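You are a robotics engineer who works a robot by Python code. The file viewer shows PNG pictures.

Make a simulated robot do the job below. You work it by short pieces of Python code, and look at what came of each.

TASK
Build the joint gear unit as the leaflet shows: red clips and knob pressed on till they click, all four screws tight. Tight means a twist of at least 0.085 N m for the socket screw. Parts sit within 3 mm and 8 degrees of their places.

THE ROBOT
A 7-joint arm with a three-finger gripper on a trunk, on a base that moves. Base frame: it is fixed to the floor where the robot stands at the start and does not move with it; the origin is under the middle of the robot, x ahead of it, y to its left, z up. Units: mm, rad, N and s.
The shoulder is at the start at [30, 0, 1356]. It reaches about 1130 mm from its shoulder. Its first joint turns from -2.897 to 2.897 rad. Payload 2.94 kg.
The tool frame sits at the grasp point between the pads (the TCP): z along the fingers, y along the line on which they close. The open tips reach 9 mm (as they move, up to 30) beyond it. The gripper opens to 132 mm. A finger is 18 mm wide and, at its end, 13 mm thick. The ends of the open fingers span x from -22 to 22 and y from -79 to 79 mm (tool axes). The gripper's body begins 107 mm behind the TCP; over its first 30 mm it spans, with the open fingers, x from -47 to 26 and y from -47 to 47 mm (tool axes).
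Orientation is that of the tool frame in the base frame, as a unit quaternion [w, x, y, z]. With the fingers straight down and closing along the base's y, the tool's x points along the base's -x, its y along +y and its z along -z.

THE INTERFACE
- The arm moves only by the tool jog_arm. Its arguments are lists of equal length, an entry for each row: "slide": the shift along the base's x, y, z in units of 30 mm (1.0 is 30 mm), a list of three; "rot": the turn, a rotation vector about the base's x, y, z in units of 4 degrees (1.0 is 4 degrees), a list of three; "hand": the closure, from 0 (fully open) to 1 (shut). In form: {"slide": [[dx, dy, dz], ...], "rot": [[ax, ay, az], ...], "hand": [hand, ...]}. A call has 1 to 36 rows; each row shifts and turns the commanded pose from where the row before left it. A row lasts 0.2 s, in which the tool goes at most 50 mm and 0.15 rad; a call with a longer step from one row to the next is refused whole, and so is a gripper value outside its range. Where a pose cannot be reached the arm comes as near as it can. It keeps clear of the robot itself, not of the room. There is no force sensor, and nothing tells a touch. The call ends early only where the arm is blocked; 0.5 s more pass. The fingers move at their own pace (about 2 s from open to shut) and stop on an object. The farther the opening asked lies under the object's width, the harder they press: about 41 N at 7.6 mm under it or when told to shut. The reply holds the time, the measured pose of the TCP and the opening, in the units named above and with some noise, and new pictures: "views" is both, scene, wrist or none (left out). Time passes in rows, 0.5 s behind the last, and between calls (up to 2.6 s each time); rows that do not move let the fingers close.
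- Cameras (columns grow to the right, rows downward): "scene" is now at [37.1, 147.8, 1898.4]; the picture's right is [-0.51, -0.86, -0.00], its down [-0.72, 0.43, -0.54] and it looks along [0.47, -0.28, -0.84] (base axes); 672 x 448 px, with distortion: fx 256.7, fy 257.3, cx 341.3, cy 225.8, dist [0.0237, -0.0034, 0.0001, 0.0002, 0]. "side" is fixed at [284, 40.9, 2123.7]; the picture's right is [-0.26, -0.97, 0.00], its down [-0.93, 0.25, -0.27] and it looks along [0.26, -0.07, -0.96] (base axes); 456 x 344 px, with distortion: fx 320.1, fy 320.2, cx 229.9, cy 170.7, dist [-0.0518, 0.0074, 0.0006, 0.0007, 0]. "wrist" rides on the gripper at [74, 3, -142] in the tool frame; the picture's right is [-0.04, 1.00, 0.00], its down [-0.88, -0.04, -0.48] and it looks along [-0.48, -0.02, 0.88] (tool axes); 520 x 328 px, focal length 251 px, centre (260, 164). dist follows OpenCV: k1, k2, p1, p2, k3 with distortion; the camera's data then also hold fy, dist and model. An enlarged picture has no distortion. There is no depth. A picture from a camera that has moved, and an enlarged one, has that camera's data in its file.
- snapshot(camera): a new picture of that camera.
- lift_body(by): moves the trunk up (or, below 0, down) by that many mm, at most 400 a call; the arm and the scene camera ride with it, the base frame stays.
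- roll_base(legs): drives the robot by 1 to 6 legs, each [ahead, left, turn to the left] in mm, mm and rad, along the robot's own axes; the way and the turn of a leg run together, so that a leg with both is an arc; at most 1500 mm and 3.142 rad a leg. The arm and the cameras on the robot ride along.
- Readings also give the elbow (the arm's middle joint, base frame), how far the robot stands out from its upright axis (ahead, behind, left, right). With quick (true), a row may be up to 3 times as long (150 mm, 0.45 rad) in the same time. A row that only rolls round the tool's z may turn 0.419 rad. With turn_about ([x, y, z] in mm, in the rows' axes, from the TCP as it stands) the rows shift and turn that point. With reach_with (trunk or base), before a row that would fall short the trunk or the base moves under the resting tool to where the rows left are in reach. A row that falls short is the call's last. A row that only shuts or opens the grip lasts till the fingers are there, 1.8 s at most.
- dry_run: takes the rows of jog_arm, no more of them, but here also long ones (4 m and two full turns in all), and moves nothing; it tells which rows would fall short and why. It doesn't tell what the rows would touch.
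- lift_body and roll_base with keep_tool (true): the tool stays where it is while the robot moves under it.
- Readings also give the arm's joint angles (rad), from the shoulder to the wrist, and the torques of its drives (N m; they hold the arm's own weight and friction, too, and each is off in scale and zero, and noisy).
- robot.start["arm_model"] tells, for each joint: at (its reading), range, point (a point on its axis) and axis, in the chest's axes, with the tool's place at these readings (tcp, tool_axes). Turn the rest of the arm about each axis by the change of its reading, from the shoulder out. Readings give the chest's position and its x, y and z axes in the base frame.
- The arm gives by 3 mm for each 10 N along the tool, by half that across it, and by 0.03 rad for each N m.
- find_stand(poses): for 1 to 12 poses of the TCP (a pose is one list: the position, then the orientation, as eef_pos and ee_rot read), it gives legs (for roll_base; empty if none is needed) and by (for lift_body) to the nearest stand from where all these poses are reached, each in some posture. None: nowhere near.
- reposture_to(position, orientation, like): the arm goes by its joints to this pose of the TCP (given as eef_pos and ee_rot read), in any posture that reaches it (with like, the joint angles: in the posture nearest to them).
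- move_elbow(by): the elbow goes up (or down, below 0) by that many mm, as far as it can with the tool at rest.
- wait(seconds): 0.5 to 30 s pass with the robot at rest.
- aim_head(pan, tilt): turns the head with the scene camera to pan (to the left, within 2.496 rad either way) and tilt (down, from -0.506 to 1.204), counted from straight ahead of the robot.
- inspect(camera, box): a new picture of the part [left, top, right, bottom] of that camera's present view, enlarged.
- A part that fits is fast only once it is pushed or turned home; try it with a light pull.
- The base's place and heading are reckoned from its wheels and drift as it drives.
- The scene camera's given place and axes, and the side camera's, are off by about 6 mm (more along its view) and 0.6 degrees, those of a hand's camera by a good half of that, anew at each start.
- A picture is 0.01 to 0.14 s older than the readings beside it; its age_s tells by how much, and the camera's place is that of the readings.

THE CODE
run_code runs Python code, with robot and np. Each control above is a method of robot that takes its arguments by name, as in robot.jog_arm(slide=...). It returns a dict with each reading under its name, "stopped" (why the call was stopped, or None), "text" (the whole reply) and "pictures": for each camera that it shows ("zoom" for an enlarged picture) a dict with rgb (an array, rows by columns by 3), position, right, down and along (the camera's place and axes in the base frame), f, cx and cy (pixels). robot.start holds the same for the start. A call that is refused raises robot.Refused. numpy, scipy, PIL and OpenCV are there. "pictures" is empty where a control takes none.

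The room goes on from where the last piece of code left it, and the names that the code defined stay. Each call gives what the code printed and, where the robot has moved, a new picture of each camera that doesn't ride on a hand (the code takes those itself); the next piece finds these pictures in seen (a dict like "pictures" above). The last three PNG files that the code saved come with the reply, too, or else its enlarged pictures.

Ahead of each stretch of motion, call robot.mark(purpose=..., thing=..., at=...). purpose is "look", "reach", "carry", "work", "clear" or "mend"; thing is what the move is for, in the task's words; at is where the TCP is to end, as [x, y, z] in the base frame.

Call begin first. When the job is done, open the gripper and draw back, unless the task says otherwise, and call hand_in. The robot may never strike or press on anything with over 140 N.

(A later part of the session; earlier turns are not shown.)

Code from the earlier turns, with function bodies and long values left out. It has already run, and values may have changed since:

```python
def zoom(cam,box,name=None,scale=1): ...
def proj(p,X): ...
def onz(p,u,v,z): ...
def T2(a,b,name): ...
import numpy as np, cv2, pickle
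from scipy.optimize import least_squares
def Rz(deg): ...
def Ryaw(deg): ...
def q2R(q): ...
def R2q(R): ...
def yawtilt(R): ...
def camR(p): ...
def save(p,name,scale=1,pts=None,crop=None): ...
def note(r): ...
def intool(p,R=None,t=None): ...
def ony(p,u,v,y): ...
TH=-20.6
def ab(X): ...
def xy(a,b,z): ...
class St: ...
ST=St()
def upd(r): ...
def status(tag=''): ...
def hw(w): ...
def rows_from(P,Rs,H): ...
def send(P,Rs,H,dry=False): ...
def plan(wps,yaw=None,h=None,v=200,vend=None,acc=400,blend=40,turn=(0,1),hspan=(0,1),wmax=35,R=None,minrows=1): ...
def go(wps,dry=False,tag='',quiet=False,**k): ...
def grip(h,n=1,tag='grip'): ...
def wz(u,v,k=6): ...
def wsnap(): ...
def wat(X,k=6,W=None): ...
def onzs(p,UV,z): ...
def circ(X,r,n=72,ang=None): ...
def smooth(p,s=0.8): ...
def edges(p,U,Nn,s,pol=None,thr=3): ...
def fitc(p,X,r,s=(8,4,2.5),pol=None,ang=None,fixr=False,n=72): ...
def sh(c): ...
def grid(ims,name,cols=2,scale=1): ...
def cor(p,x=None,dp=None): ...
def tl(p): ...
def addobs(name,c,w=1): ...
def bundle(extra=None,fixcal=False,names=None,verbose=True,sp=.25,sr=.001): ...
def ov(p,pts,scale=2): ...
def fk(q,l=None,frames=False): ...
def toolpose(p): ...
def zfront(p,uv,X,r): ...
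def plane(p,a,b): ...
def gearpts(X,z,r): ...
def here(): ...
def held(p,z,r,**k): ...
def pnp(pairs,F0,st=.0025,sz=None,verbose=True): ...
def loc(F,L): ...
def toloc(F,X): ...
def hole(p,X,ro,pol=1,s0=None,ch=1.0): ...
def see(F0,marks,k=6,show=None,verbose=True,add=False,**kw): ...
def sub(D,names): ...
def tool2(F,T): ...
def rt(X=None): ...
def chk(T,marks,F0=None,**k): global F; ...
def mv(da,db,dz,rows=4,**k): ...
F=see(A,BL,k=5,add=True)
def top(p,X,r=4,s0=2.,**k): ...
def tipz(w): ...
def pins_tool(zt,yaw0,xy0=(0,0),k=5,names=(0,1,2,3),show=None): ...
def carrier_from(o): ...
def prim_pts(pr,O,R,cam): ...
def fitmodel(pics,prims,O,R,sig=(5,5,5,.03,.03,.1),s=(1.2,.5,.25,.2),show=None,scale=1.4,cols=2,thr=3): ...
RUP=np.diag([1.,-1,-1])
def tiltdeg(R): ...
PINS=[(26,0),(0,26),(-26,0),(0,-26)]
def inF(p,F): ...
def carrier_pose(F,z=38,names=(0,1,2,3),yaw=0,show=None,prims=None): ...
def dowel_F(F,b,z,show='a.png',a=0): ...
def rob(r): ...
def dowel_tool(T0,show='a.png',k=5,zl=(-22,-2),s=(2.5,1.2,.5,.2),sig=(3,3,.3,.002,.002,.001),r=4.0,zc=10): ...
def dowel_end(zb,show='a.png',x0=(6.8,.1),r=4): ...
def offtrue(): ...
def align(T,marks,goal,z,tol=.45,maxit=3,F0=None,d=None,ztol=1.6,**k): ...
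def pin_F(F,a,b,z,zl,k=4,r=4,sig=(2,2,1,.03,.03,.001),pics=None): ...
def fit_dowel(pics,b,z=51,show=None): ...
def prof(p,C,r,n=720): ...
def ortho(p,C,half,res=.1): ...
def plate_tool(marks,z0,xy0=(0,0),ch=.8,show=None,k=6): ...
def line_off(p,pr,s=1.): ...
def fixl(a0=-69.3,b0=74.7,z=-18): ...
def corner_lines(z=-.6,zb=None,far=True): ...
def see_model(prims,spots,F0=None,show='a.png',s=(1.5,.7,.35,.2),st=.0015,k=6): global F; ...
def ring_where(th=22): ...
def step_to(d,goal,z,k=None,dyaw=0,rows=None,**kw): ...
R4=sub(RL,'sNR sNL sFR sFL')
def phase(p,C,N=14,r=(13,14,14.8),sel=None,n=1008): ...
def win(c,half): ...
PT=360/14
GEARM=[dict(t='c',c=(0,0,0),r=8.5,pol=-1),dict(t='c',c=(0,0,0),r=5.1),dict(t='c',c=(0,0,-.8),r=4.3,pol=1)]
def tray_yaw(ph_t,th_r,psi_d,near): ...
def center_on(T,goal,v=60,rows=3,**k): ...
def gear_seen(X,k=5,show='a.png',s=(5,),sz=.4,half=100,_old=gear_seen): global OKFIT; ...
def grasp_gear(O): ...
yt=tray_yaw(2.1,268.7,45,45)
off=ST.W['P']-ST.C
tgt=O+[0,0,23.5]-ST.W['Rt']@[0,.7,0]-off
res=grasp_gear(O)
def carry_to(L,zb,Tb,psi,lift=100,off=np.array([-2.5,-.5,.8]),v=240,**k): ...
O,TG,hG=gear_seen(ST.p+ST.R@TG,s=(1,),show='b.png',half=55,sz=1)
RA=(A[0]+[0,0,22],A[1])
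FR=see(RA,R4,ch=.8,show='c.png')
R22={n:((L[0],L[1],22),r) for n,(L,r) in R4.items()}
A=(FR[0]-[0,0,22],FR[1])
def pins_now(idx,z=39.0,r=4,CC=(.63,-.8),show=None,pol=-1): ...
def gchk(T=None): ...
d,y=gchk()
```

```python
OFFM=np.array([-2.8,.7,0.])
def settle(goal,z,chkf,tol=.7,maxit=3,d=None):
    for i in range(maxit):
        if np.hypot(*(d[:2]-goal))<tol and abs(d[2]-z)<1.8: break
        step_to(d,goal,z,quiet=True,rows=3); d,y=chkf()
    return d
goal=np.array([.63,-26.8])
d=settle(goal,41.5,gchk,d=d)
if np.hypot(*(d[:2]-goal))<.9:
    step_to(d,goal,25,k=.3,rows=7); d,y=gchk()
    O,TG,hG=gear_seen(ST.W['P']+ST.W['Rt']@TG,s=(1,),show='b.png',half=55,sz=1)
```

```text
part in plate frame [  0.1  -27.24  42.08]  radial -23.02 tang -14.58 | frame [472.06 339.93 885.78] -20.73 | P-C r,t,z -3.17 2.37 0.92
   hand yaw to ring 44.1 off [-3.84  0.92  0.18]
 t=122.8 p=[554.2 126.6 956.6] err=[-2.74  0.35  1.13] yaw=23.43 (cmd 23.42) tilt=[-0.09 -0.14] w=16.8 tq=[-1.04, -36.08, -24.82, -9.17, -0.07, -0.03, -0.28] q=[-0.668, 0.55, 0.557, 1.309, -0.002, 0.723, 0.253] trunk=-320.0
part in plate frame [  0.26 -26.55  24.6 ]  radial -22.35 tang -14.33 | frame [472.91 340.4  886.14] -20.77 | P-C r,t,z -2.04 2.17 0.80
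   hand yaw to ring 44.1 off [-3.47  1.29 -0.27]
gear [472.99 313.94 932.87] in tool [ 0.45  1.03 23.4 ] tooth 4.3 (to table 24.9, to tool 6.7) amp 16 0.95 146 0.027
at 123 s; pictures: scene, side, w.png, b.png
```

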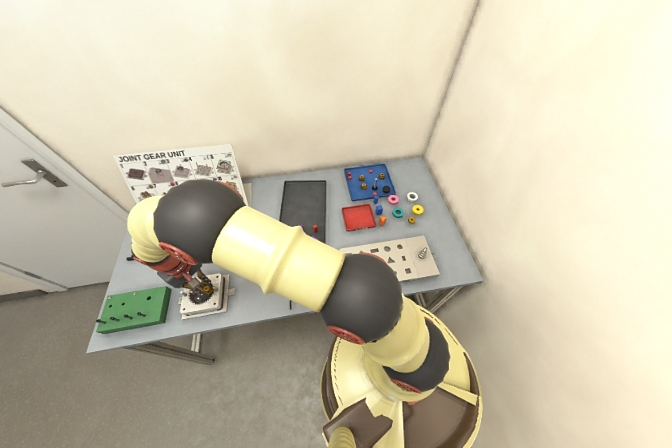

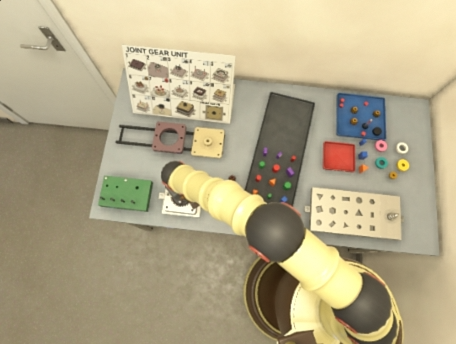

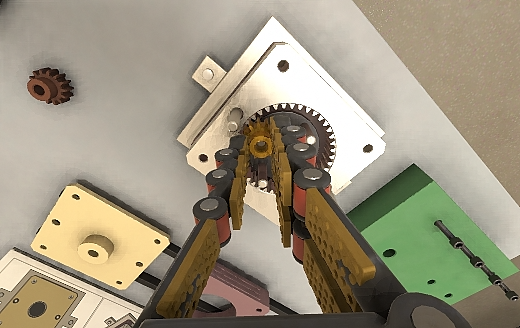

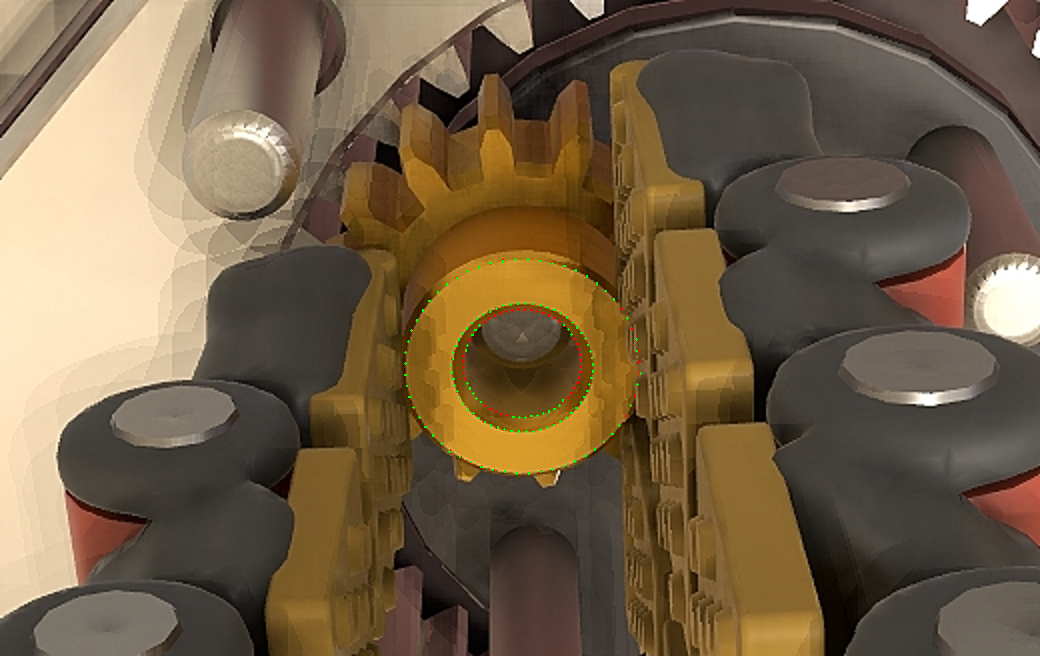

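```python
step_to(d,goal,10.6,k=0,rows=7); d,y=gchk()
O,TG2,h2=gear_seen(ST.W['P']+ST.W['Rt']@TG,s=(1,),show='b.png',half=55,sz=1)
def gear_on(i,show='a.png'):
    X=loc(F,(PINS[i][0]+.63,PINS[i][1]-.8,32)); O,T,h=gear_seen(X,s=(1,),show=show,half=70,sz=.8)
    ph=h+yawtilt(ST.W['Rt'])[0]-F[1]; print('hub top in ring frame',toloc(F,O),'gap off radial %.1f'%((ph-90*i)%PT-PT/2))
if d[2]+(TG[2]-TG2[2])<12:
    robot.mark(purpose='clear',thing='planet gear',at=ST.C.tolist())
    grip(hw(23)); d,y=gchk(); gear_on(3)
```

```text
t=124.3 p=[554.4 126.3 943.1] err=[-2.8   0.42  1.63] yaw=23.43 (cmd 23.42) tilt=[-0.11 -0.02] w=16.8 tq=[-0.88, -36.31, -25.67, -10.86, 0.07, -0.3, -0.31] q=[-0.668, 0.572, 0.562, 1.295, -0.002, 0.709, 0.253] trunk=-320.0
part in plate frame [  1.04 -25.63  11.46]  radial -21.14 tang -14.52 | frame [472.64 339.49 885.67] -20.75 | P-C r,t,z -1.68 2.14 1.13
   hand yaw to ring 44.1 off [-2.19  1.53  0.52]
gear [473.58 313.96 919.15] in tool [ 0.44  1.02 23.44] tooth 3.8 (to table 24.4, to tool 6.2) amp 20 0.93 122 0.032
grip t=125.2 p=[555.7 127.1 941.6] err=[-1.5   1.22  0.13] yaw=23.43 (cmd 23.42) tilt=[-0.11 -0.02] w=22.2 tq=[-0.54, -36.07, -24.69, -9.48, 0.09, -0.04, -0.3] q=[-0.668, 0.574, 0.56, 1.295, -0.002, 0.709, 0.253] trunk=-320.0
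part in plate frame [  1.09 -25.39  10.54]  radial -20.91 tang -14.45 | frame [472.84 339.48 886.28] -20.74 | P-C r,t,z -1.35 2.02 0.80
   hand yaw to ring 44.1 off [-1.94  1.66 -0.39]
gear [473.36 313.83 918.17] in tool [ 1.03  1.12 24.1 ] tooth 5.4 (to table 0.3, to tool 7.8) amp 22 0.98 122 0.03
hub top in ring frame [  0.62 -25.69  31.85] gap off radial 0.4
at 125 s; pictures: scene, side, b.png, w.png, a.png
```

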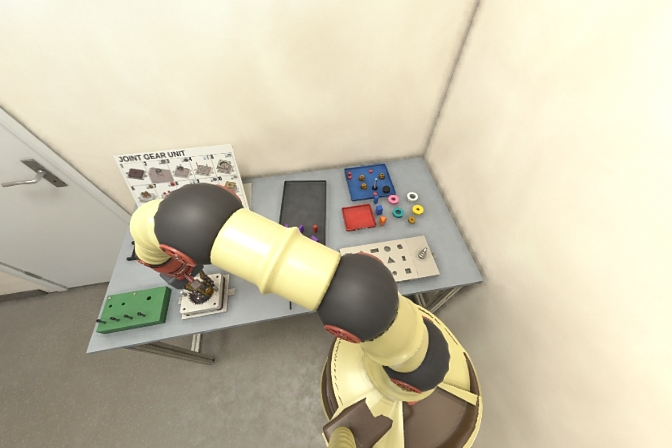

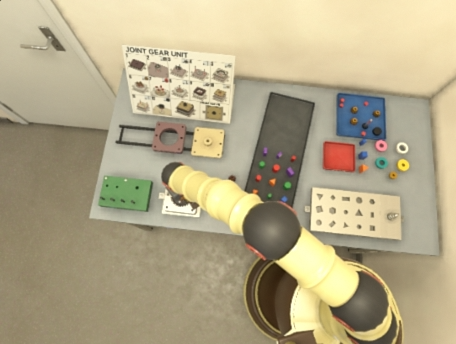

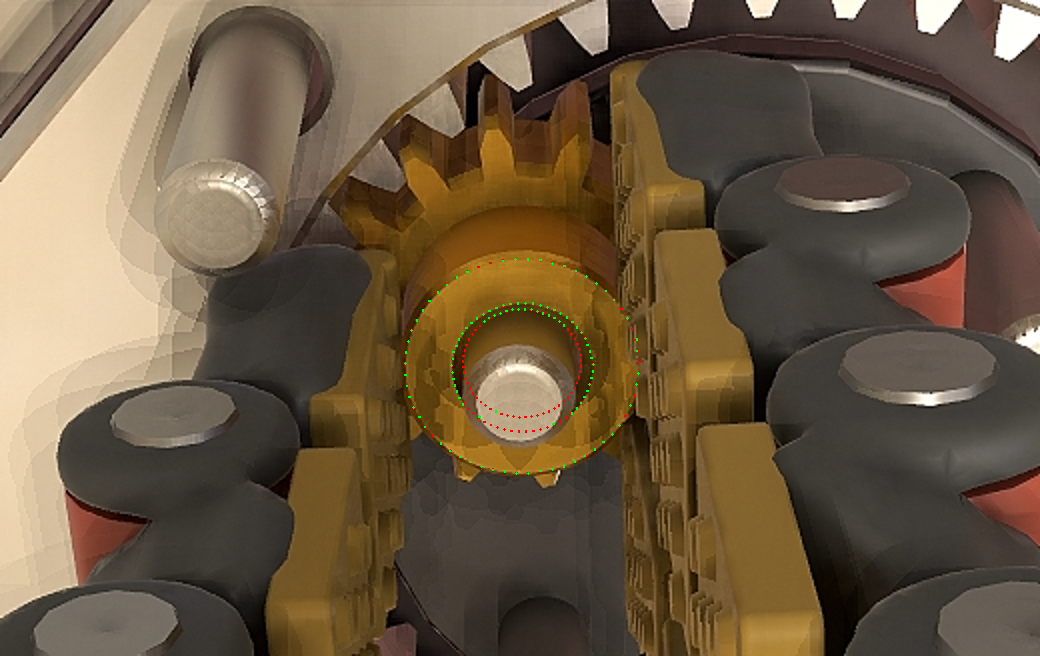

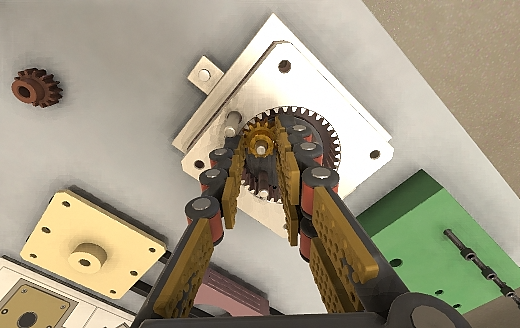

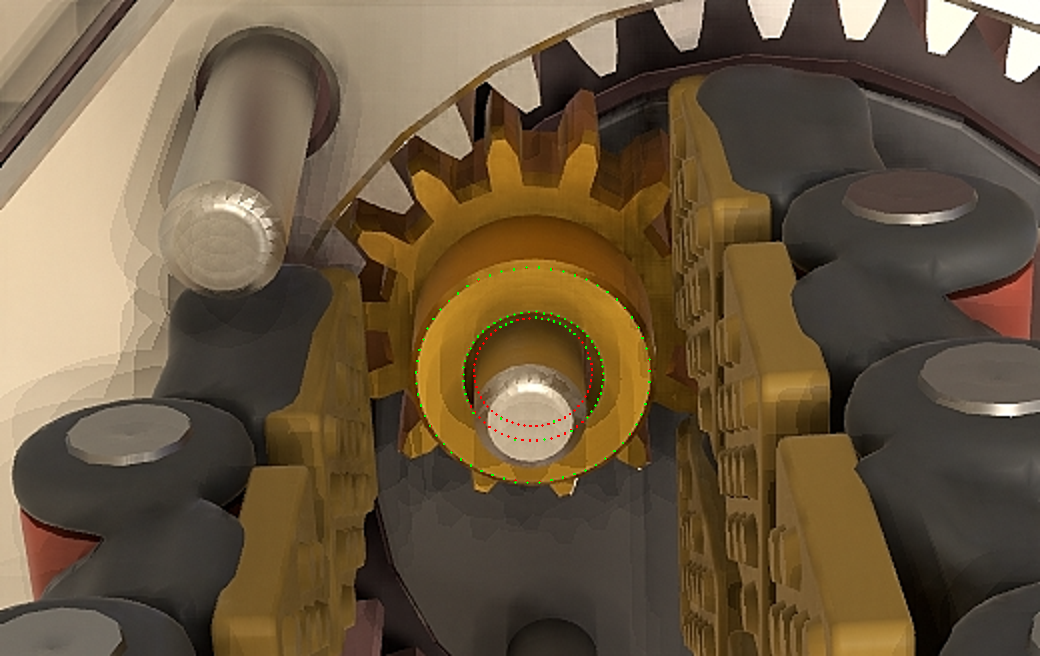

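```python
G={'g2':(xy(875.1,-337.5,887.6),24.2),'g1':(xy(929.1,-339.8,887.6),6.4),'g4':(xy(922.6,-437.1,887.8),19.3)}
def tray_view(name='t.png'):
    sc=robot.snapshot(camera='scene')['pictures']['scene']; u,v=proj(sc,xy(900,-355,880))[0]
    p=zoom('scene',[int(u-45),int(v-30),int(u+45),int(v+30)]); save(p,name,1.2); return p
pv=tray_view()
def brass(p):
    r,g,b=[p['rgb'][...,i].astype(int) for i in range(3)]; m=((r>b+50)&(g>b+25)&(g>r*.55)).astype(np.uint8); m=cv2.morphologyEx(m,cv2.MORPH_CLOSE,np.ones((5,5)))
    n,lab,stt,cen=cv2.connectedComponentsWithStats(m); return [ab(onz(p,*cen[i],880)).round() for i in range(1,n) if 400<stt[i,4]<3000]
print(brass(pv))
```

```text
[array([ 926., -447.,  880.]), array([ 931., -348.,  880.]), array([ 877., -346.,  880.])]
at 125 s; pictures: t.png
```

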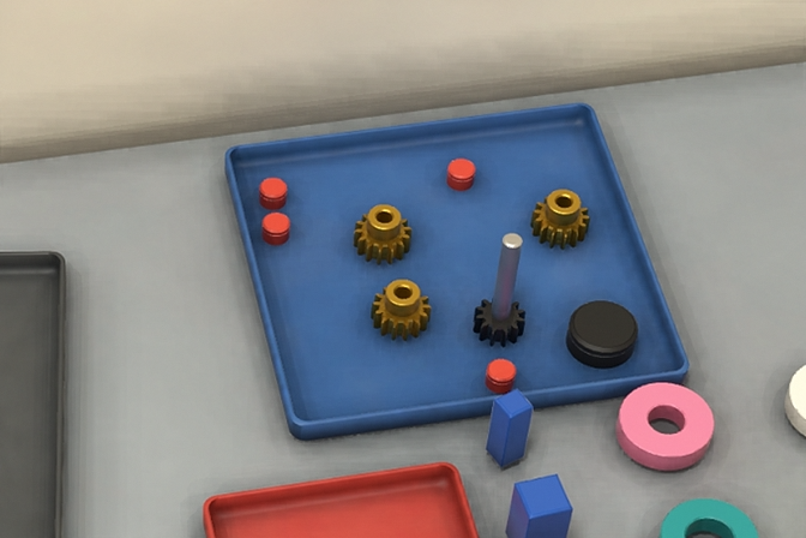

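```python
OFFT=np.array([-3.3,-.8,.8])
def reach_tray(X,zt,yaw,w,ty=.7,lift=60,zs=990,thing='planet gear',v=250):
    tgt=X-Ryaw(yaw)@np.array([0,ty,zt])-OFFT
    robot.mark(purpose='reach',thing=thing,at=(tgt+OFFT).tolist())
    z=max(ST.C[2]+lift,zs)
    wp=[np.r_[ST.C[:2],z],np.r_[tgt[:2],zs],tgt]
    P,Rs,H,y=plan(wp,yaw=yaw,turn=(.15,.75),h=hw(w),hspan=(.2,1),v=v,acc=170,blend=38)
    r=robot.dry_run(**rows_from(P[:36],Rs[:36],H[:36]))
    if 'every row' not in r['text']: print(r['text']); return False
    send(P,Rs,H); ST.yaw=y; status(); return True
X,pt=G['g2']; yt=tray_yaw(pt,180,-45,-35); print(yt)
if reach_tray(X,23.5,TH+yt,29): res=grasp_gear(X)
```

```text
-33.65714285714287
 t=131.3 p=[ 698.5 -623.1  910.3] err=[-4.63  0.33 -0.  ] yaw=-54.36 (cmd -54.26) tilt=[ 0.1  -0.05] w=28.5 tq=[-0.25, -42.09, -26.79, -10.6, 0.01, -0.11, -0.24] q=[0.485, 0.876, 0.421, 0.976, 0.005, 0.862, 0.45] trunk=-320.0
gear [ 874.26 -336.85  887.61] in tool [-0.19  1.11 23.02] tooth 3.3 (to table 23.9, to tool 6.2) amp 31 1.0 144 0.023
grip t=132.6 p=[ 698.1 -623.4  911.6] err=[-5.03  0.03  1.3 ] yaw=-54.26 (cmd -54.26) tilt=[0.21 0.15] w=16.6 tq=[-0.83, -42.81, -26.45, -10.16, 0.02, 0.01, -0.36] q=[0.485, 0.878, 0.419, 0.974, 0.005, 0.867, 0.449] trunk=-320.0
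gear [ 874.55 -337.65  888.64] in tool [-0.66  0.89 22.55] tooth 2.7 (to table 23.3, to tool 5.6) amp 25 0.99 129 0.029
at 133 s; pictures: scene, side, a.png, b.png
```

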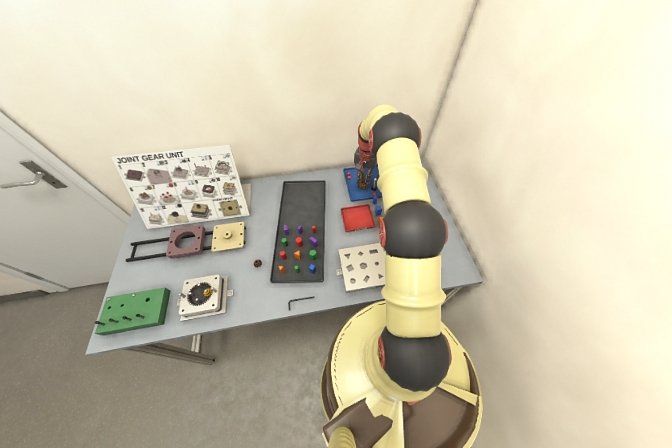

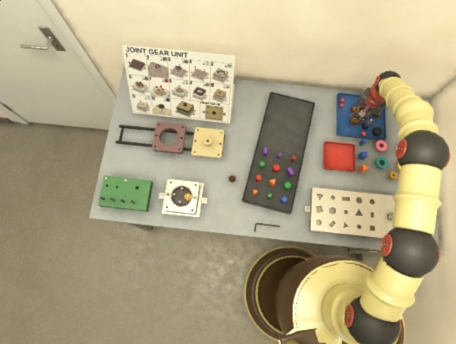

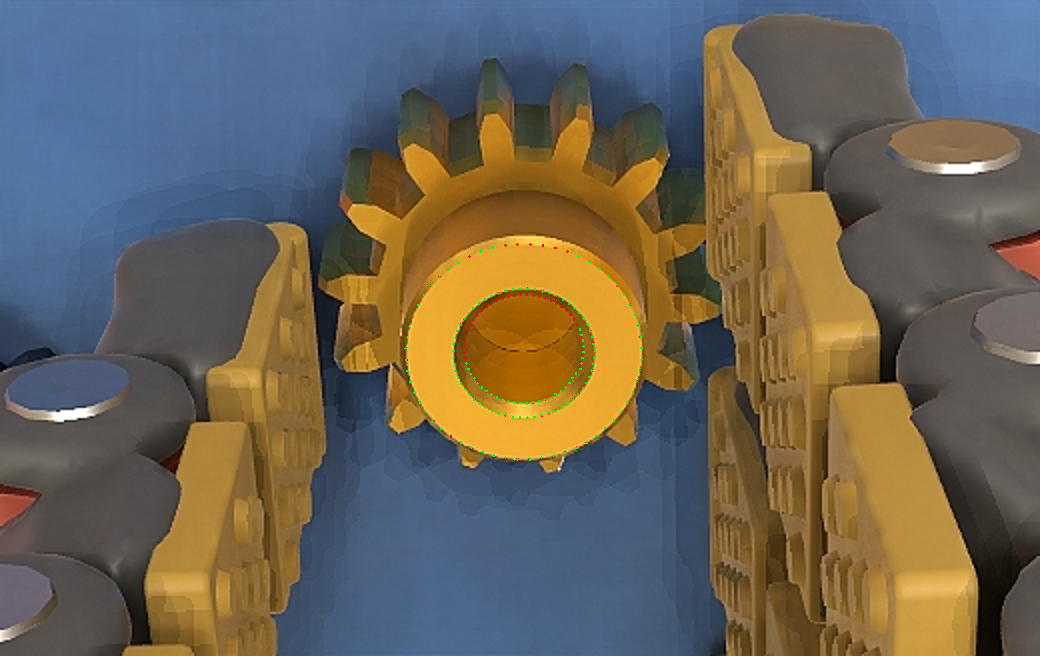

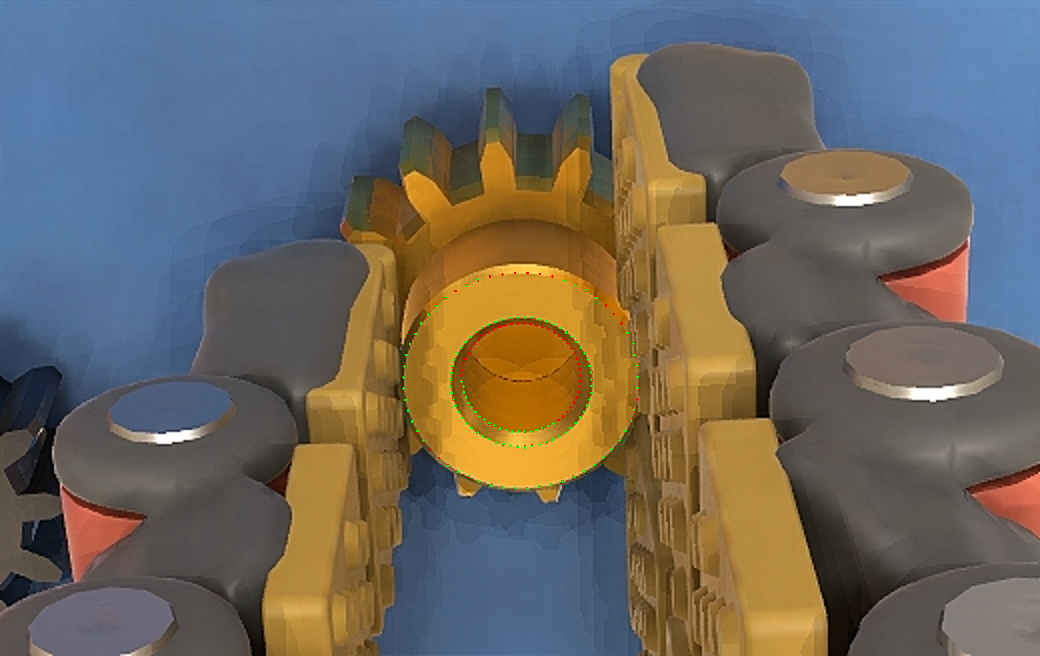

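```python
O,TG,hG=res
def psi_for(i,h,near,delta=0):
    y=90*i+delta+PT/2-h; return y+PT*round((near-y)/PT)
def offvec(X,o=None):
    er,et=rt(X); o=OFFM if o is None else o; return o[0]*er+o[1]*et+np.array([0,0,o[2]])
psi=psi_for(2,hG,-45); print(psi)
robot.mark(purpose='carry',thing='planet gear',at=loc(A,(-26,0,55)).tolist())
carry_to((-25.4,0),47,TG+[0,0,22],psi,lift=105,off=offvec(A[0]))
O,TG,hG=gear_seen(ST.p+ST.R@TG,s=(1,),show=None,half=55,sz=1)
d,y=gchk(); save(ST.W,'a.png',2)
cs=pins_now([0,1,3],CC=(.6,-.2),show='b.png')
```

```text
-44.192369188052794
 t=138.8 p=[537.  160.8 975.4] err=[-2.55 -0.53 -1.28] yaw=-64.68 (cmd -64.95) tilt=[-0.1   0.06] w=16.6 tq=[-1.24, -36.22, -25.65, -10.38, 0.0, -0.07, -0.2] q=[-0.726, 0.541, 0.534, 1.295, 0.0, 0.764, 1.847] trunk=-320.0
gear [446.27 339.15 953.39] in tool [-0.61  0.88 22.41] tooth -7.5 (to table 13.1, to tool 5.8) amp 28 0.99 163 0.025
part in plate frame [-26.61  -1.08  46.25]  radial -13.73 tang 22.82 | frame [472.71 340.01 885.06] -20.82 | P-C r,t,z -3.10 1.74 -0.89
   hand yaw to ring -43.9 off [-4.32  1.27 -0.89]
  pin 0 (array([26.2, -0.1, 39. ]), np.float64(0.17))
  pin 1 (array([ 1.01, 25.97, 39.  ]), np.float64(0.68))
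  pin 3 (array([  0.69, -26.03,  39.  ]), np.float64(0.82))
at 139 s; pictures: scene, side, w.png, a.png, b.png
```

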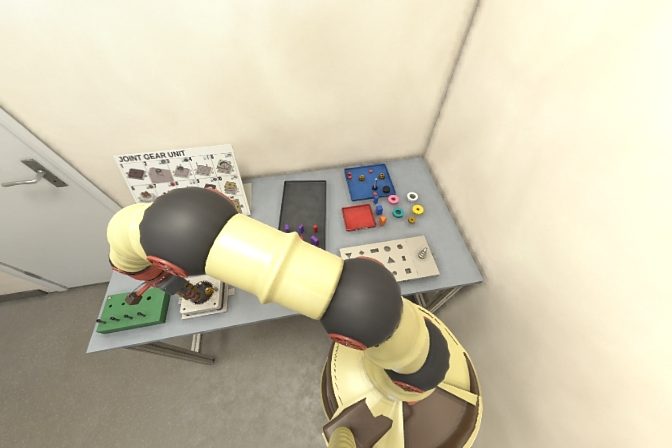

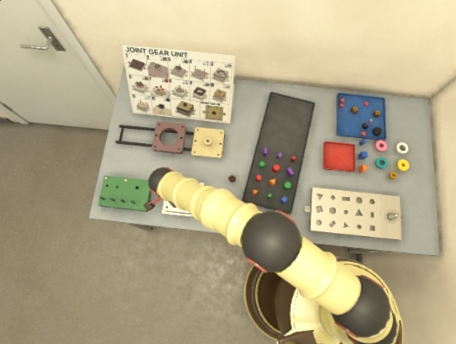

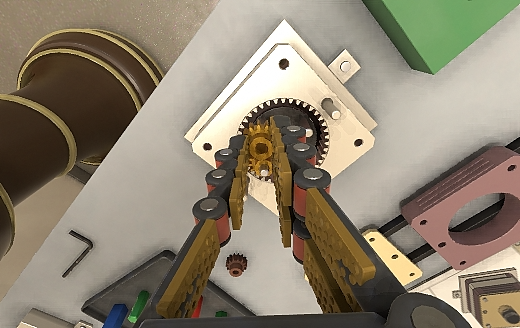

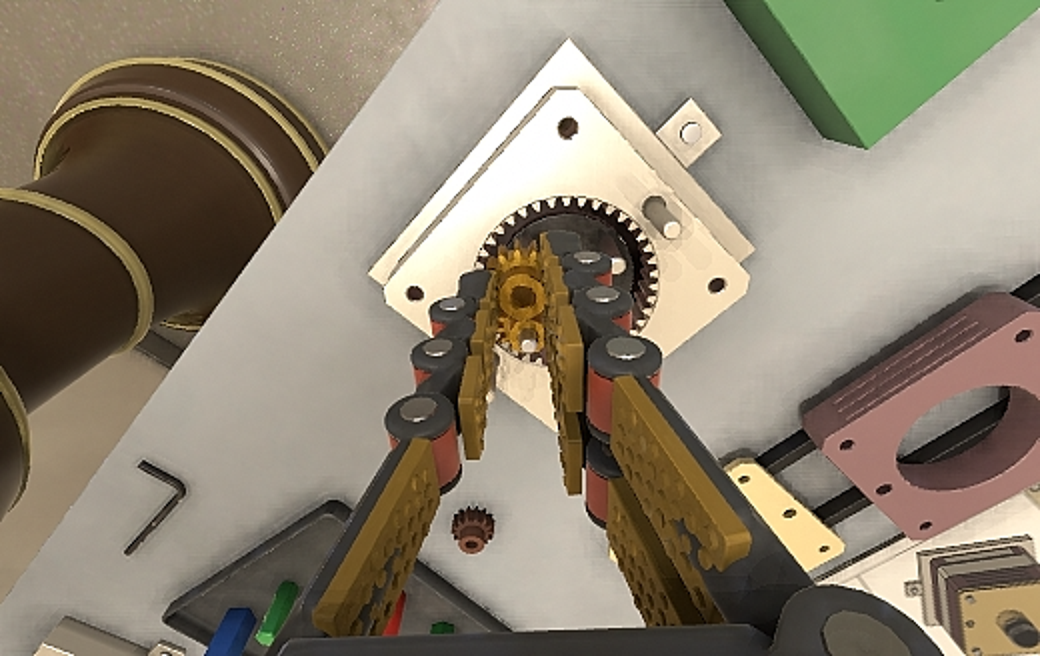

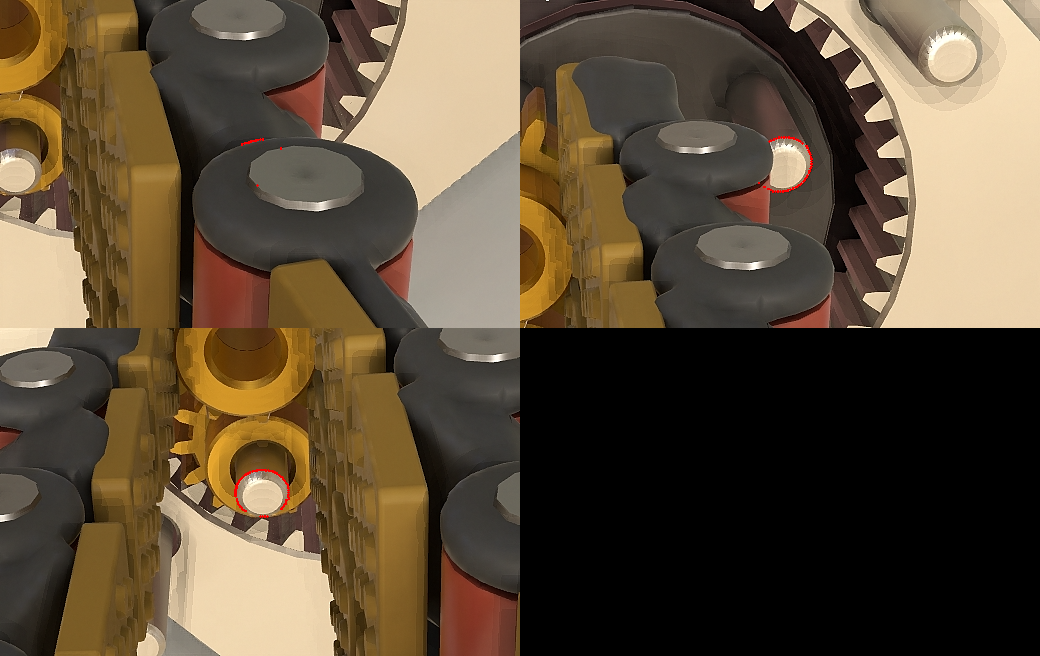

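```python
OFFM=np.array([-3.0,1.1,-.2])
def carrier_est(cs,idx,minf=.55):
    L=[(np.array(PINS[i],float),c['X'][:2]) for c,i in zip(cs,idx) if c is not None and c['frac']>minf]
    def f(x): return np.r_[np.concatenate([(x[:2]+Rz(x[2])[:2,:2]@a-b)/.1 for a,b in L]),x[2]/1.0]
    x=least_squares(f,np.zeros(3)).x; print('carrier',x,len(L)); return x
def seat_gear(i,cx,d):
    global TG,hG
    goal=cx[:2]+Rz(cx[2])[:2,:2]@np.array(PINS[i],float)
    d=settle(goal,41.8,gchk,d=d,tol=.8)
    if np.hypot(*(d[:2]-goal))>1.0: print('not lined up'); return
    step_to(d,goal,25,k=.3,rows=6); d,y=gchk()
    O,T2,h2=gear_seen(ST.W['P']+ST.W['Rt']@TG,s=(1,),show='b.png',half=55,sz=1)
    gap=(y+hG-90*i)%PT-PT/2; print('gap off radial %.1f'%gap)
    if abs(d[2]-25)>2 or np.linalg.norm(T2-TG)>.8 or abs(gap)>2.5: print('check'); return
    step_to(d,goal,10.5,k=0.2,rows=6); d,y=gchk()
    O,T2,h2=gear_seen(ST.W['P']+ST.W['Rt']@TG,s=(1,),show='b.png',half=55,sz=1)
    if d[2]+(TG[2]-T2[2])<12.2:
        robot.mark(purpose='clear',thing='planet gear',at=ST.C.tolist())
        grip(hw(23)); d,y=gchk(); gear_on(i)
    else: print('not down')
cx=carrier_est(cs,[0,1,3]); seat_gear(2,cx,d)
```

```text
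carrier [ 0.85 -0.03 -0.35] 2
part in plate frame [-26.09  -0.97  42.5 ]  radial -13.40 tang 22.40 | frame [471.84 339.85 886.41] -20.83 | P-C r,t,z -4.16 2.66 1.63
   hand yaw to ring -43.9 off [-4.8   1.46  0.3 ]
part in plate frame [-24.73  -0.73  41.89]  radial -12.55 tang 21.32 | frame [471.75 340.65 886.14] -20.81 | P-C r,t,z -3.46 2.23 1.31
   hand yaw to ring -43.9 off [-4.79  0.59  0.24]
part in plate frame [-25.3   -0.16  41.71]  radial -12.30 tang 22.11 | frame [472.06 339.97 885.14] -20.82 | P-C r,t,z -3.71 1.80 0.09
   hand yaw to ring -43.9 off [-4.58  0.75  0.02]
 t=142.8 p=[537.6 161.8 955. ] err=[-3.29 -0.37  0.42] yaw=-64.68 (cmd -64.95) tilt=[-0.19  0.12] w=16.6 tq=[-0.73, -37.3, -26.37, -9.86, 0.05, 0.0, -0.31] q=[-0.726, 0.576, 0.543, 1.278, 0.0, 0.74, 1.847] trunk=-320.0
part in plate frame [-25.54   0.51  24.95]  radial -11.82 tang 22.65 | frame [472.34 340.07 885.45] -20.85 | P-C r,t,z -2.85 2.25 0.30
   hand yaw to ring -43.9 off [-3.96  1.39 -0.1 ]
gear [446.91 340.85 932.5 ] in tool [-0.59  0.89 22.38] tooth -7.3 (to table 13.3, to tool 6.1) amp 26 0.97 141 0.029
gap off radial 0.5
 t=144.3 p=[536.7 161.9 940.2] err=[-4.24  0.31  0.04] yaw=-64.68 (cmd -64.95) tilt=[-0.13  0.22] w=16.6 tq=[-0.22, -35.18, -25.3, -9.5, 0.0, -0.21, -0.33] q=[-0.724, 0.599, 0.55, 1.267, 0.002, 0.723, 1.843] trunk=-320.0
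part in plate frame [-25.     0.33  10.06]  radial -11.74 tang 22.07 | frame [472.05 339.97 885.69] -20.83 | P-C r,t,z -2.65 2.30 0.08
   hand yaw to ring -43.9 off [-3.46  1.21 -0.56]
gear [447.2  340.48 917.67] in tool [-0.66  0.88 22.56] tooth -7.6 (to table 13.0, to tool 5.7) amp 27 0.94 108 0.028
grip t=145.3 p=[536.8 161.6 939.7] err=[-4.14  0.01 -0.46] yaw=-64.68 (cmd -64.95) tilt=[-0.13  0.22] w=23.1 tq=[-1.3, -36.68, -25.29, -9.99, -0.01, 0.19, -0.31] q=[-0.724, 0.599, 0.55, 1.267, 0.002, 0.723, 1.843] trunk=-320.0
part in plate frame [-24.84   0.05   9.49]  radial -11.91 tang 21.80 | frame [472.   340.02 885.76] -20.83 | P-C r,t,z -2.78 2.09 -0.41
   hand yaw to ring -43.9 off [-3.59  0.97 -1.12]
gear [447.39 340.44 917.62] in tool [-0.57  1.07 22.12] tooth -7.5 (to table 13.1, to tool 5.8) amp 28 0.94 111 0.034
hub top in ring frame [-24.72   0.27  31.78] gap off radial 0.5
at 145 s; pictures: scene, side, b.png, w.png, a.png
```

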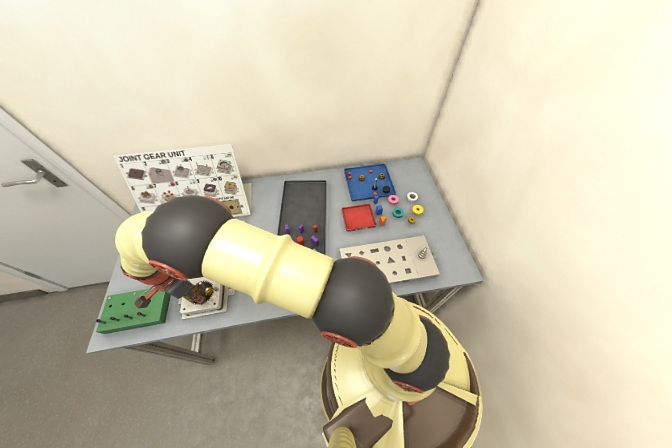

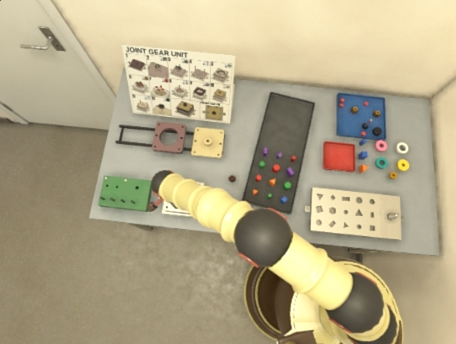

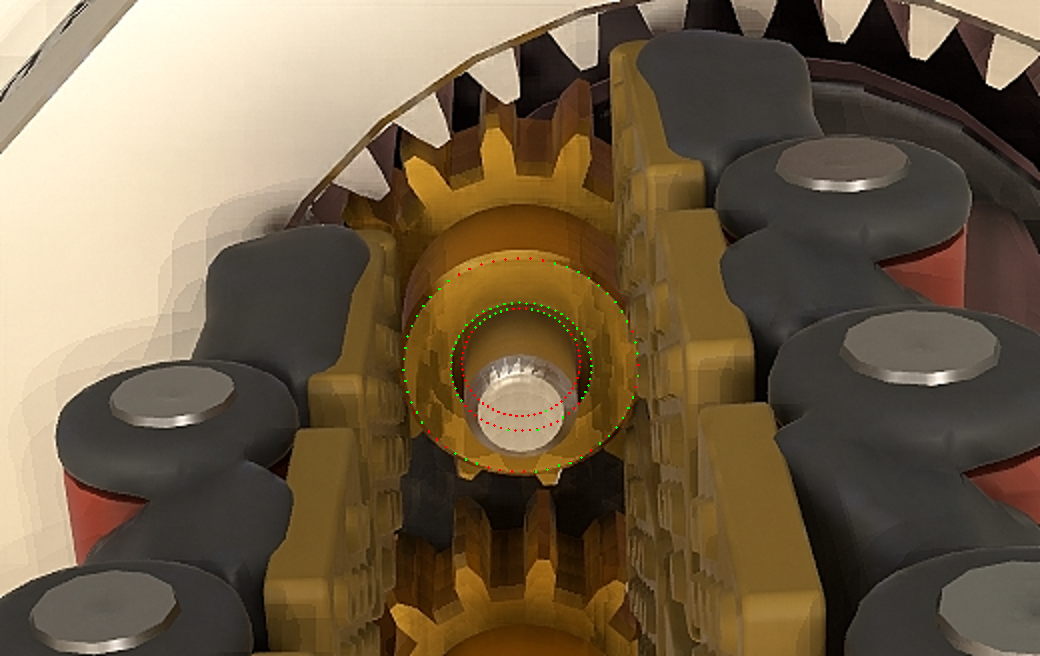

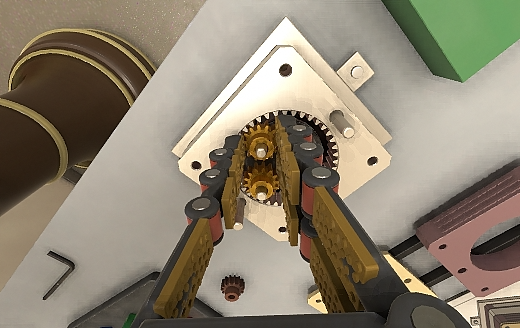

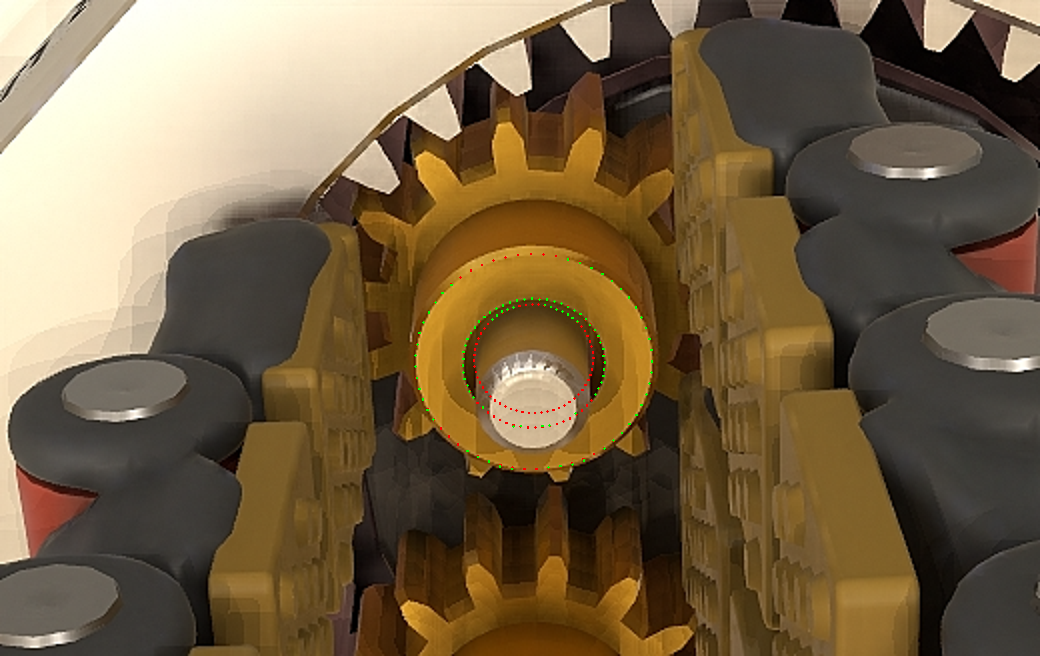

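```python
OFFM=np.array([-3.7,1.1,-.2]); OFFT=np.array([-3.8,-.3,.5])
b=brass(tray_view()); print(b)
X,pt=G['g1']; yt=tray_yaw(pt,0,45,35); print(yt)
if len(b)==2 and min(np.hypot(*(q[:2]-[931,-348])) for q in b)<4 and reach_tray(X,23.5,TH+yt,29): res=grasp_gear(X)
```

```text
[array([ 926., -446.,  880.]), array([ 931., -348.,  880.])]
38.542857142857144
 t=151.7 p=[ 748.8 -647.3  911.7] err=[-5.35 -1.96  1.1 ] yaw=18.19 (cmd 17.94) tilt=[0.08 0.24] w=28.9 tq=[-0.74, -45.43, -27.99, -11.47, 0.07, 0.03, -0.23] q=[0.48, 1.065, 0.298, 0.766, 0.002, 1.007, -0.806] trunk=-320.0
gear [ 928.52 -340.14  887.76] in tool [-1.    1.71 24.03] tooth 11.5 (to table 6.4, to tool 19.1) amp 28 0.99 153 0.028
grip t=153.2 p=[ 749.1 -647.1  912.1] err=[-5.05 -1.76  1.5 ] yaw=18.17 (cmd 17.94) tilt=[-0.1  -0.13] w=16.5 tq=[-0.04, -44.3, -27.19, -11.37, -0.09, 0.0, -0.34] q=[0.478, 1.059, 0.302, 0.771, 0.002, 0.998, -0.806] trunk=-320.0
gear [ 928.28 -340.83  889.4 ] in tool [ 0.39  0.96 22.8 ] tooth 11.2 (to table 6.1, to tool 18.8) amp 17 0.97 143 0.041
at 153 s; pictures: scene, side, t.png, a.png, b.png
```

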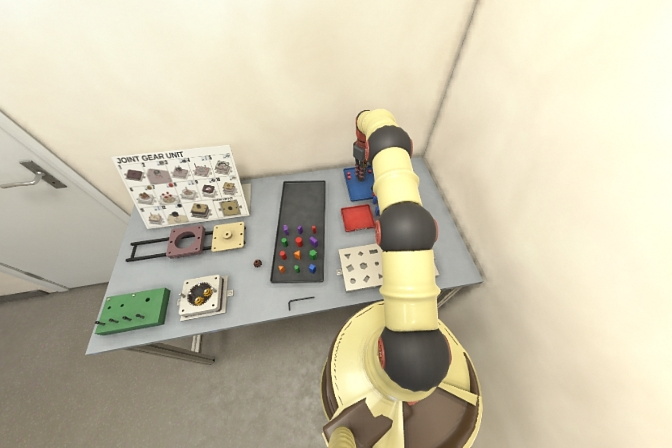

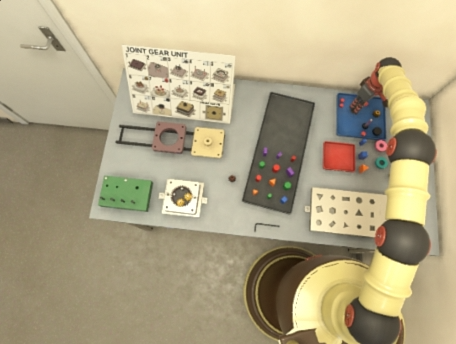

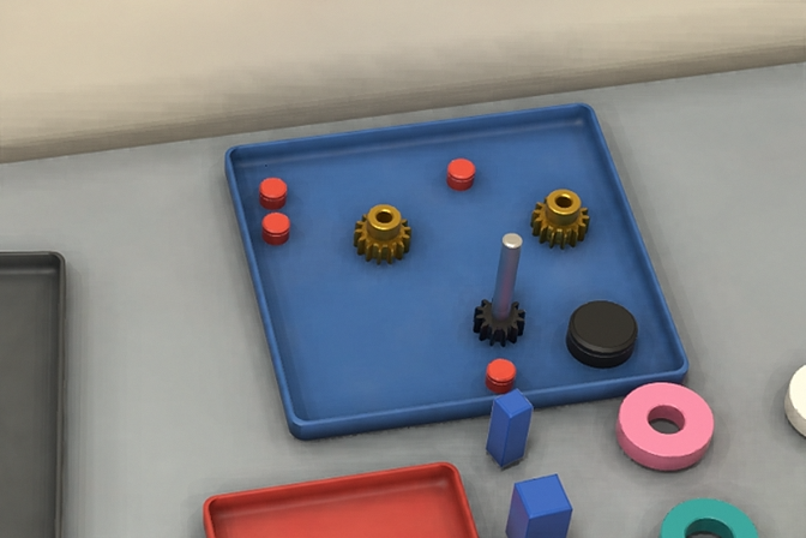

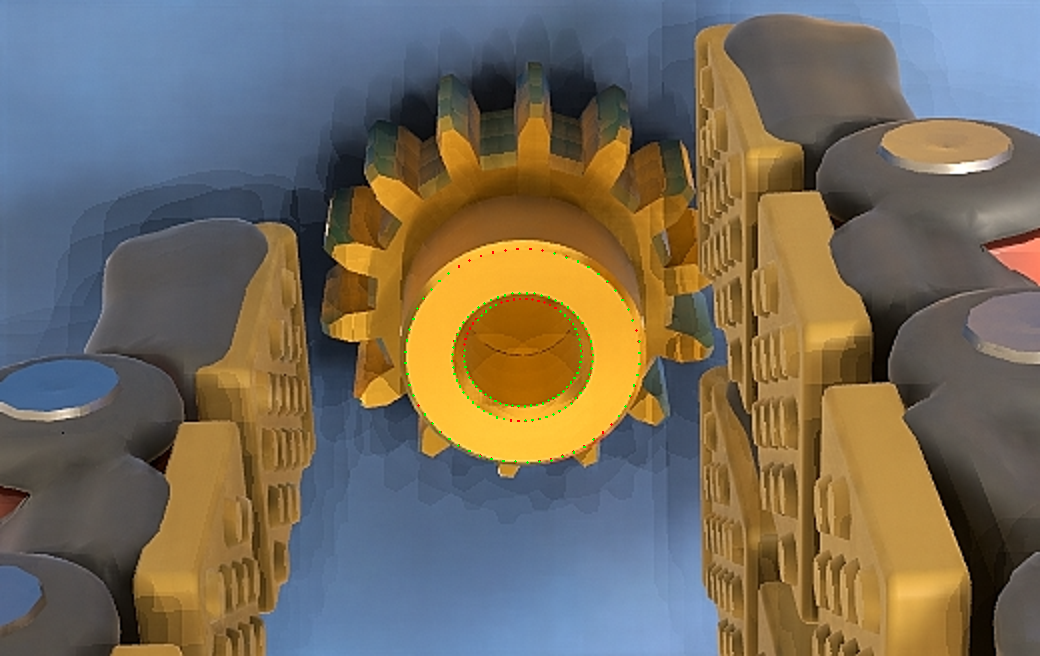

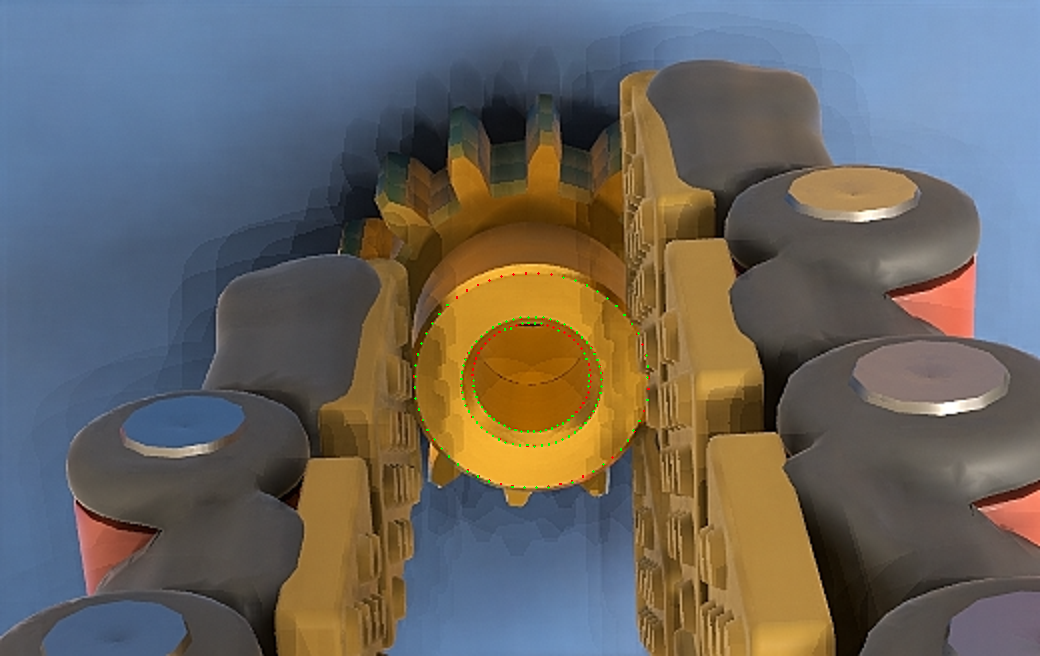

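```python
O,TG,hG=res
psi=psi_for(0,hG,45); print(psi)
robot.mark(purpose='carry',thing='planet gear',at=loc(A,(26,0,55)).tolist())
carry_to((27,-.2),47,TG+[0,0,22],psi,lift=105,off=offvec(A[0]))
O,TG,hG=gear_seen(ST.p+ST.R@TG,s=(1,),show=None,half=55,sz=1)
def gear_tilt(TG,show='c.png'):
    p=tl(wz(*proj(tl(wsnap()),TG+[0,0,8])[0],6))
    PR=GEARM+[dict(t='c',c=(0,0,-10),r=9,ang=np.r_[-45:46:3]),dict(t='c',c=(0,0,-.5),r=9,ang=np.r_[-45:46:3])]
    O,R,inf=fitmodel([p],PR,TG,RUP,sig=(1,1,.5,.03,.03,.001),s=(.5,.3,.2),show=show,scale=2,cols=1,thr=2)
    print('gear in hand',O,'tilt',tiltdeg(R),'foot',O+R@[0,0,-22],inf['inl']); return O+R@[0,0,-22]
ft=gear_tilt(TG)
d,y=gchk(); cs=pins_now([1,2,3],CC=(1,0),show='b.png'); cx=carrier_est(cs,[1,2,3])
```

```text
45.47179394720813
 t=159.2 p=[585.7 140.2 977.8] err=[-5.57 -1.69  0.67] yaw=24.49 (cmd 24.71) tilt=[-0.22 -0.05] w=16.5 tq=[-0.84, -37.58, -25.77, -10.4, -0.08, 0.12, -0.28] q=[-0.656, 0.604, 0.497, 1.222, 0.0, 0.812, 0.216] trunk=-320.0
gear [497.8  337.75 955.25] in tool [ 0.21  0.96 23.19] tooth -7.6 (to table 13.0, to tool 19.3) amp 18 0.97 155 0.033
gear in hand [-0.35  0.94 24.36] tilt [2.36 0.16] foot [-1.26  0.88 46.34] 0.98
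part in plate frame [25.33 -1.27 47.32]  radial 12.64 tang -21.99 | frame [472.59 338.98 885.88] -20.94 | P-C r,t,z -5.66 2.18 1.32
   hand yaw to ring 45.5 off [-5.67  1.73  0.51]
  pin 1 (array([ 1.53, 25.91, 39.  ]), np.float64(0.42))
  pin 2 (array([-25.08,   0.53,  39.  ]), np.float64(0.53))
  pin 3 (array([  0.32, -26.08,  39.  ]), np.float64(0.79))
carrier [ 0.32 -0.08 -0.  ] 1
at 159 s; pictures: scene, side, c.png, w.png, b.png
```

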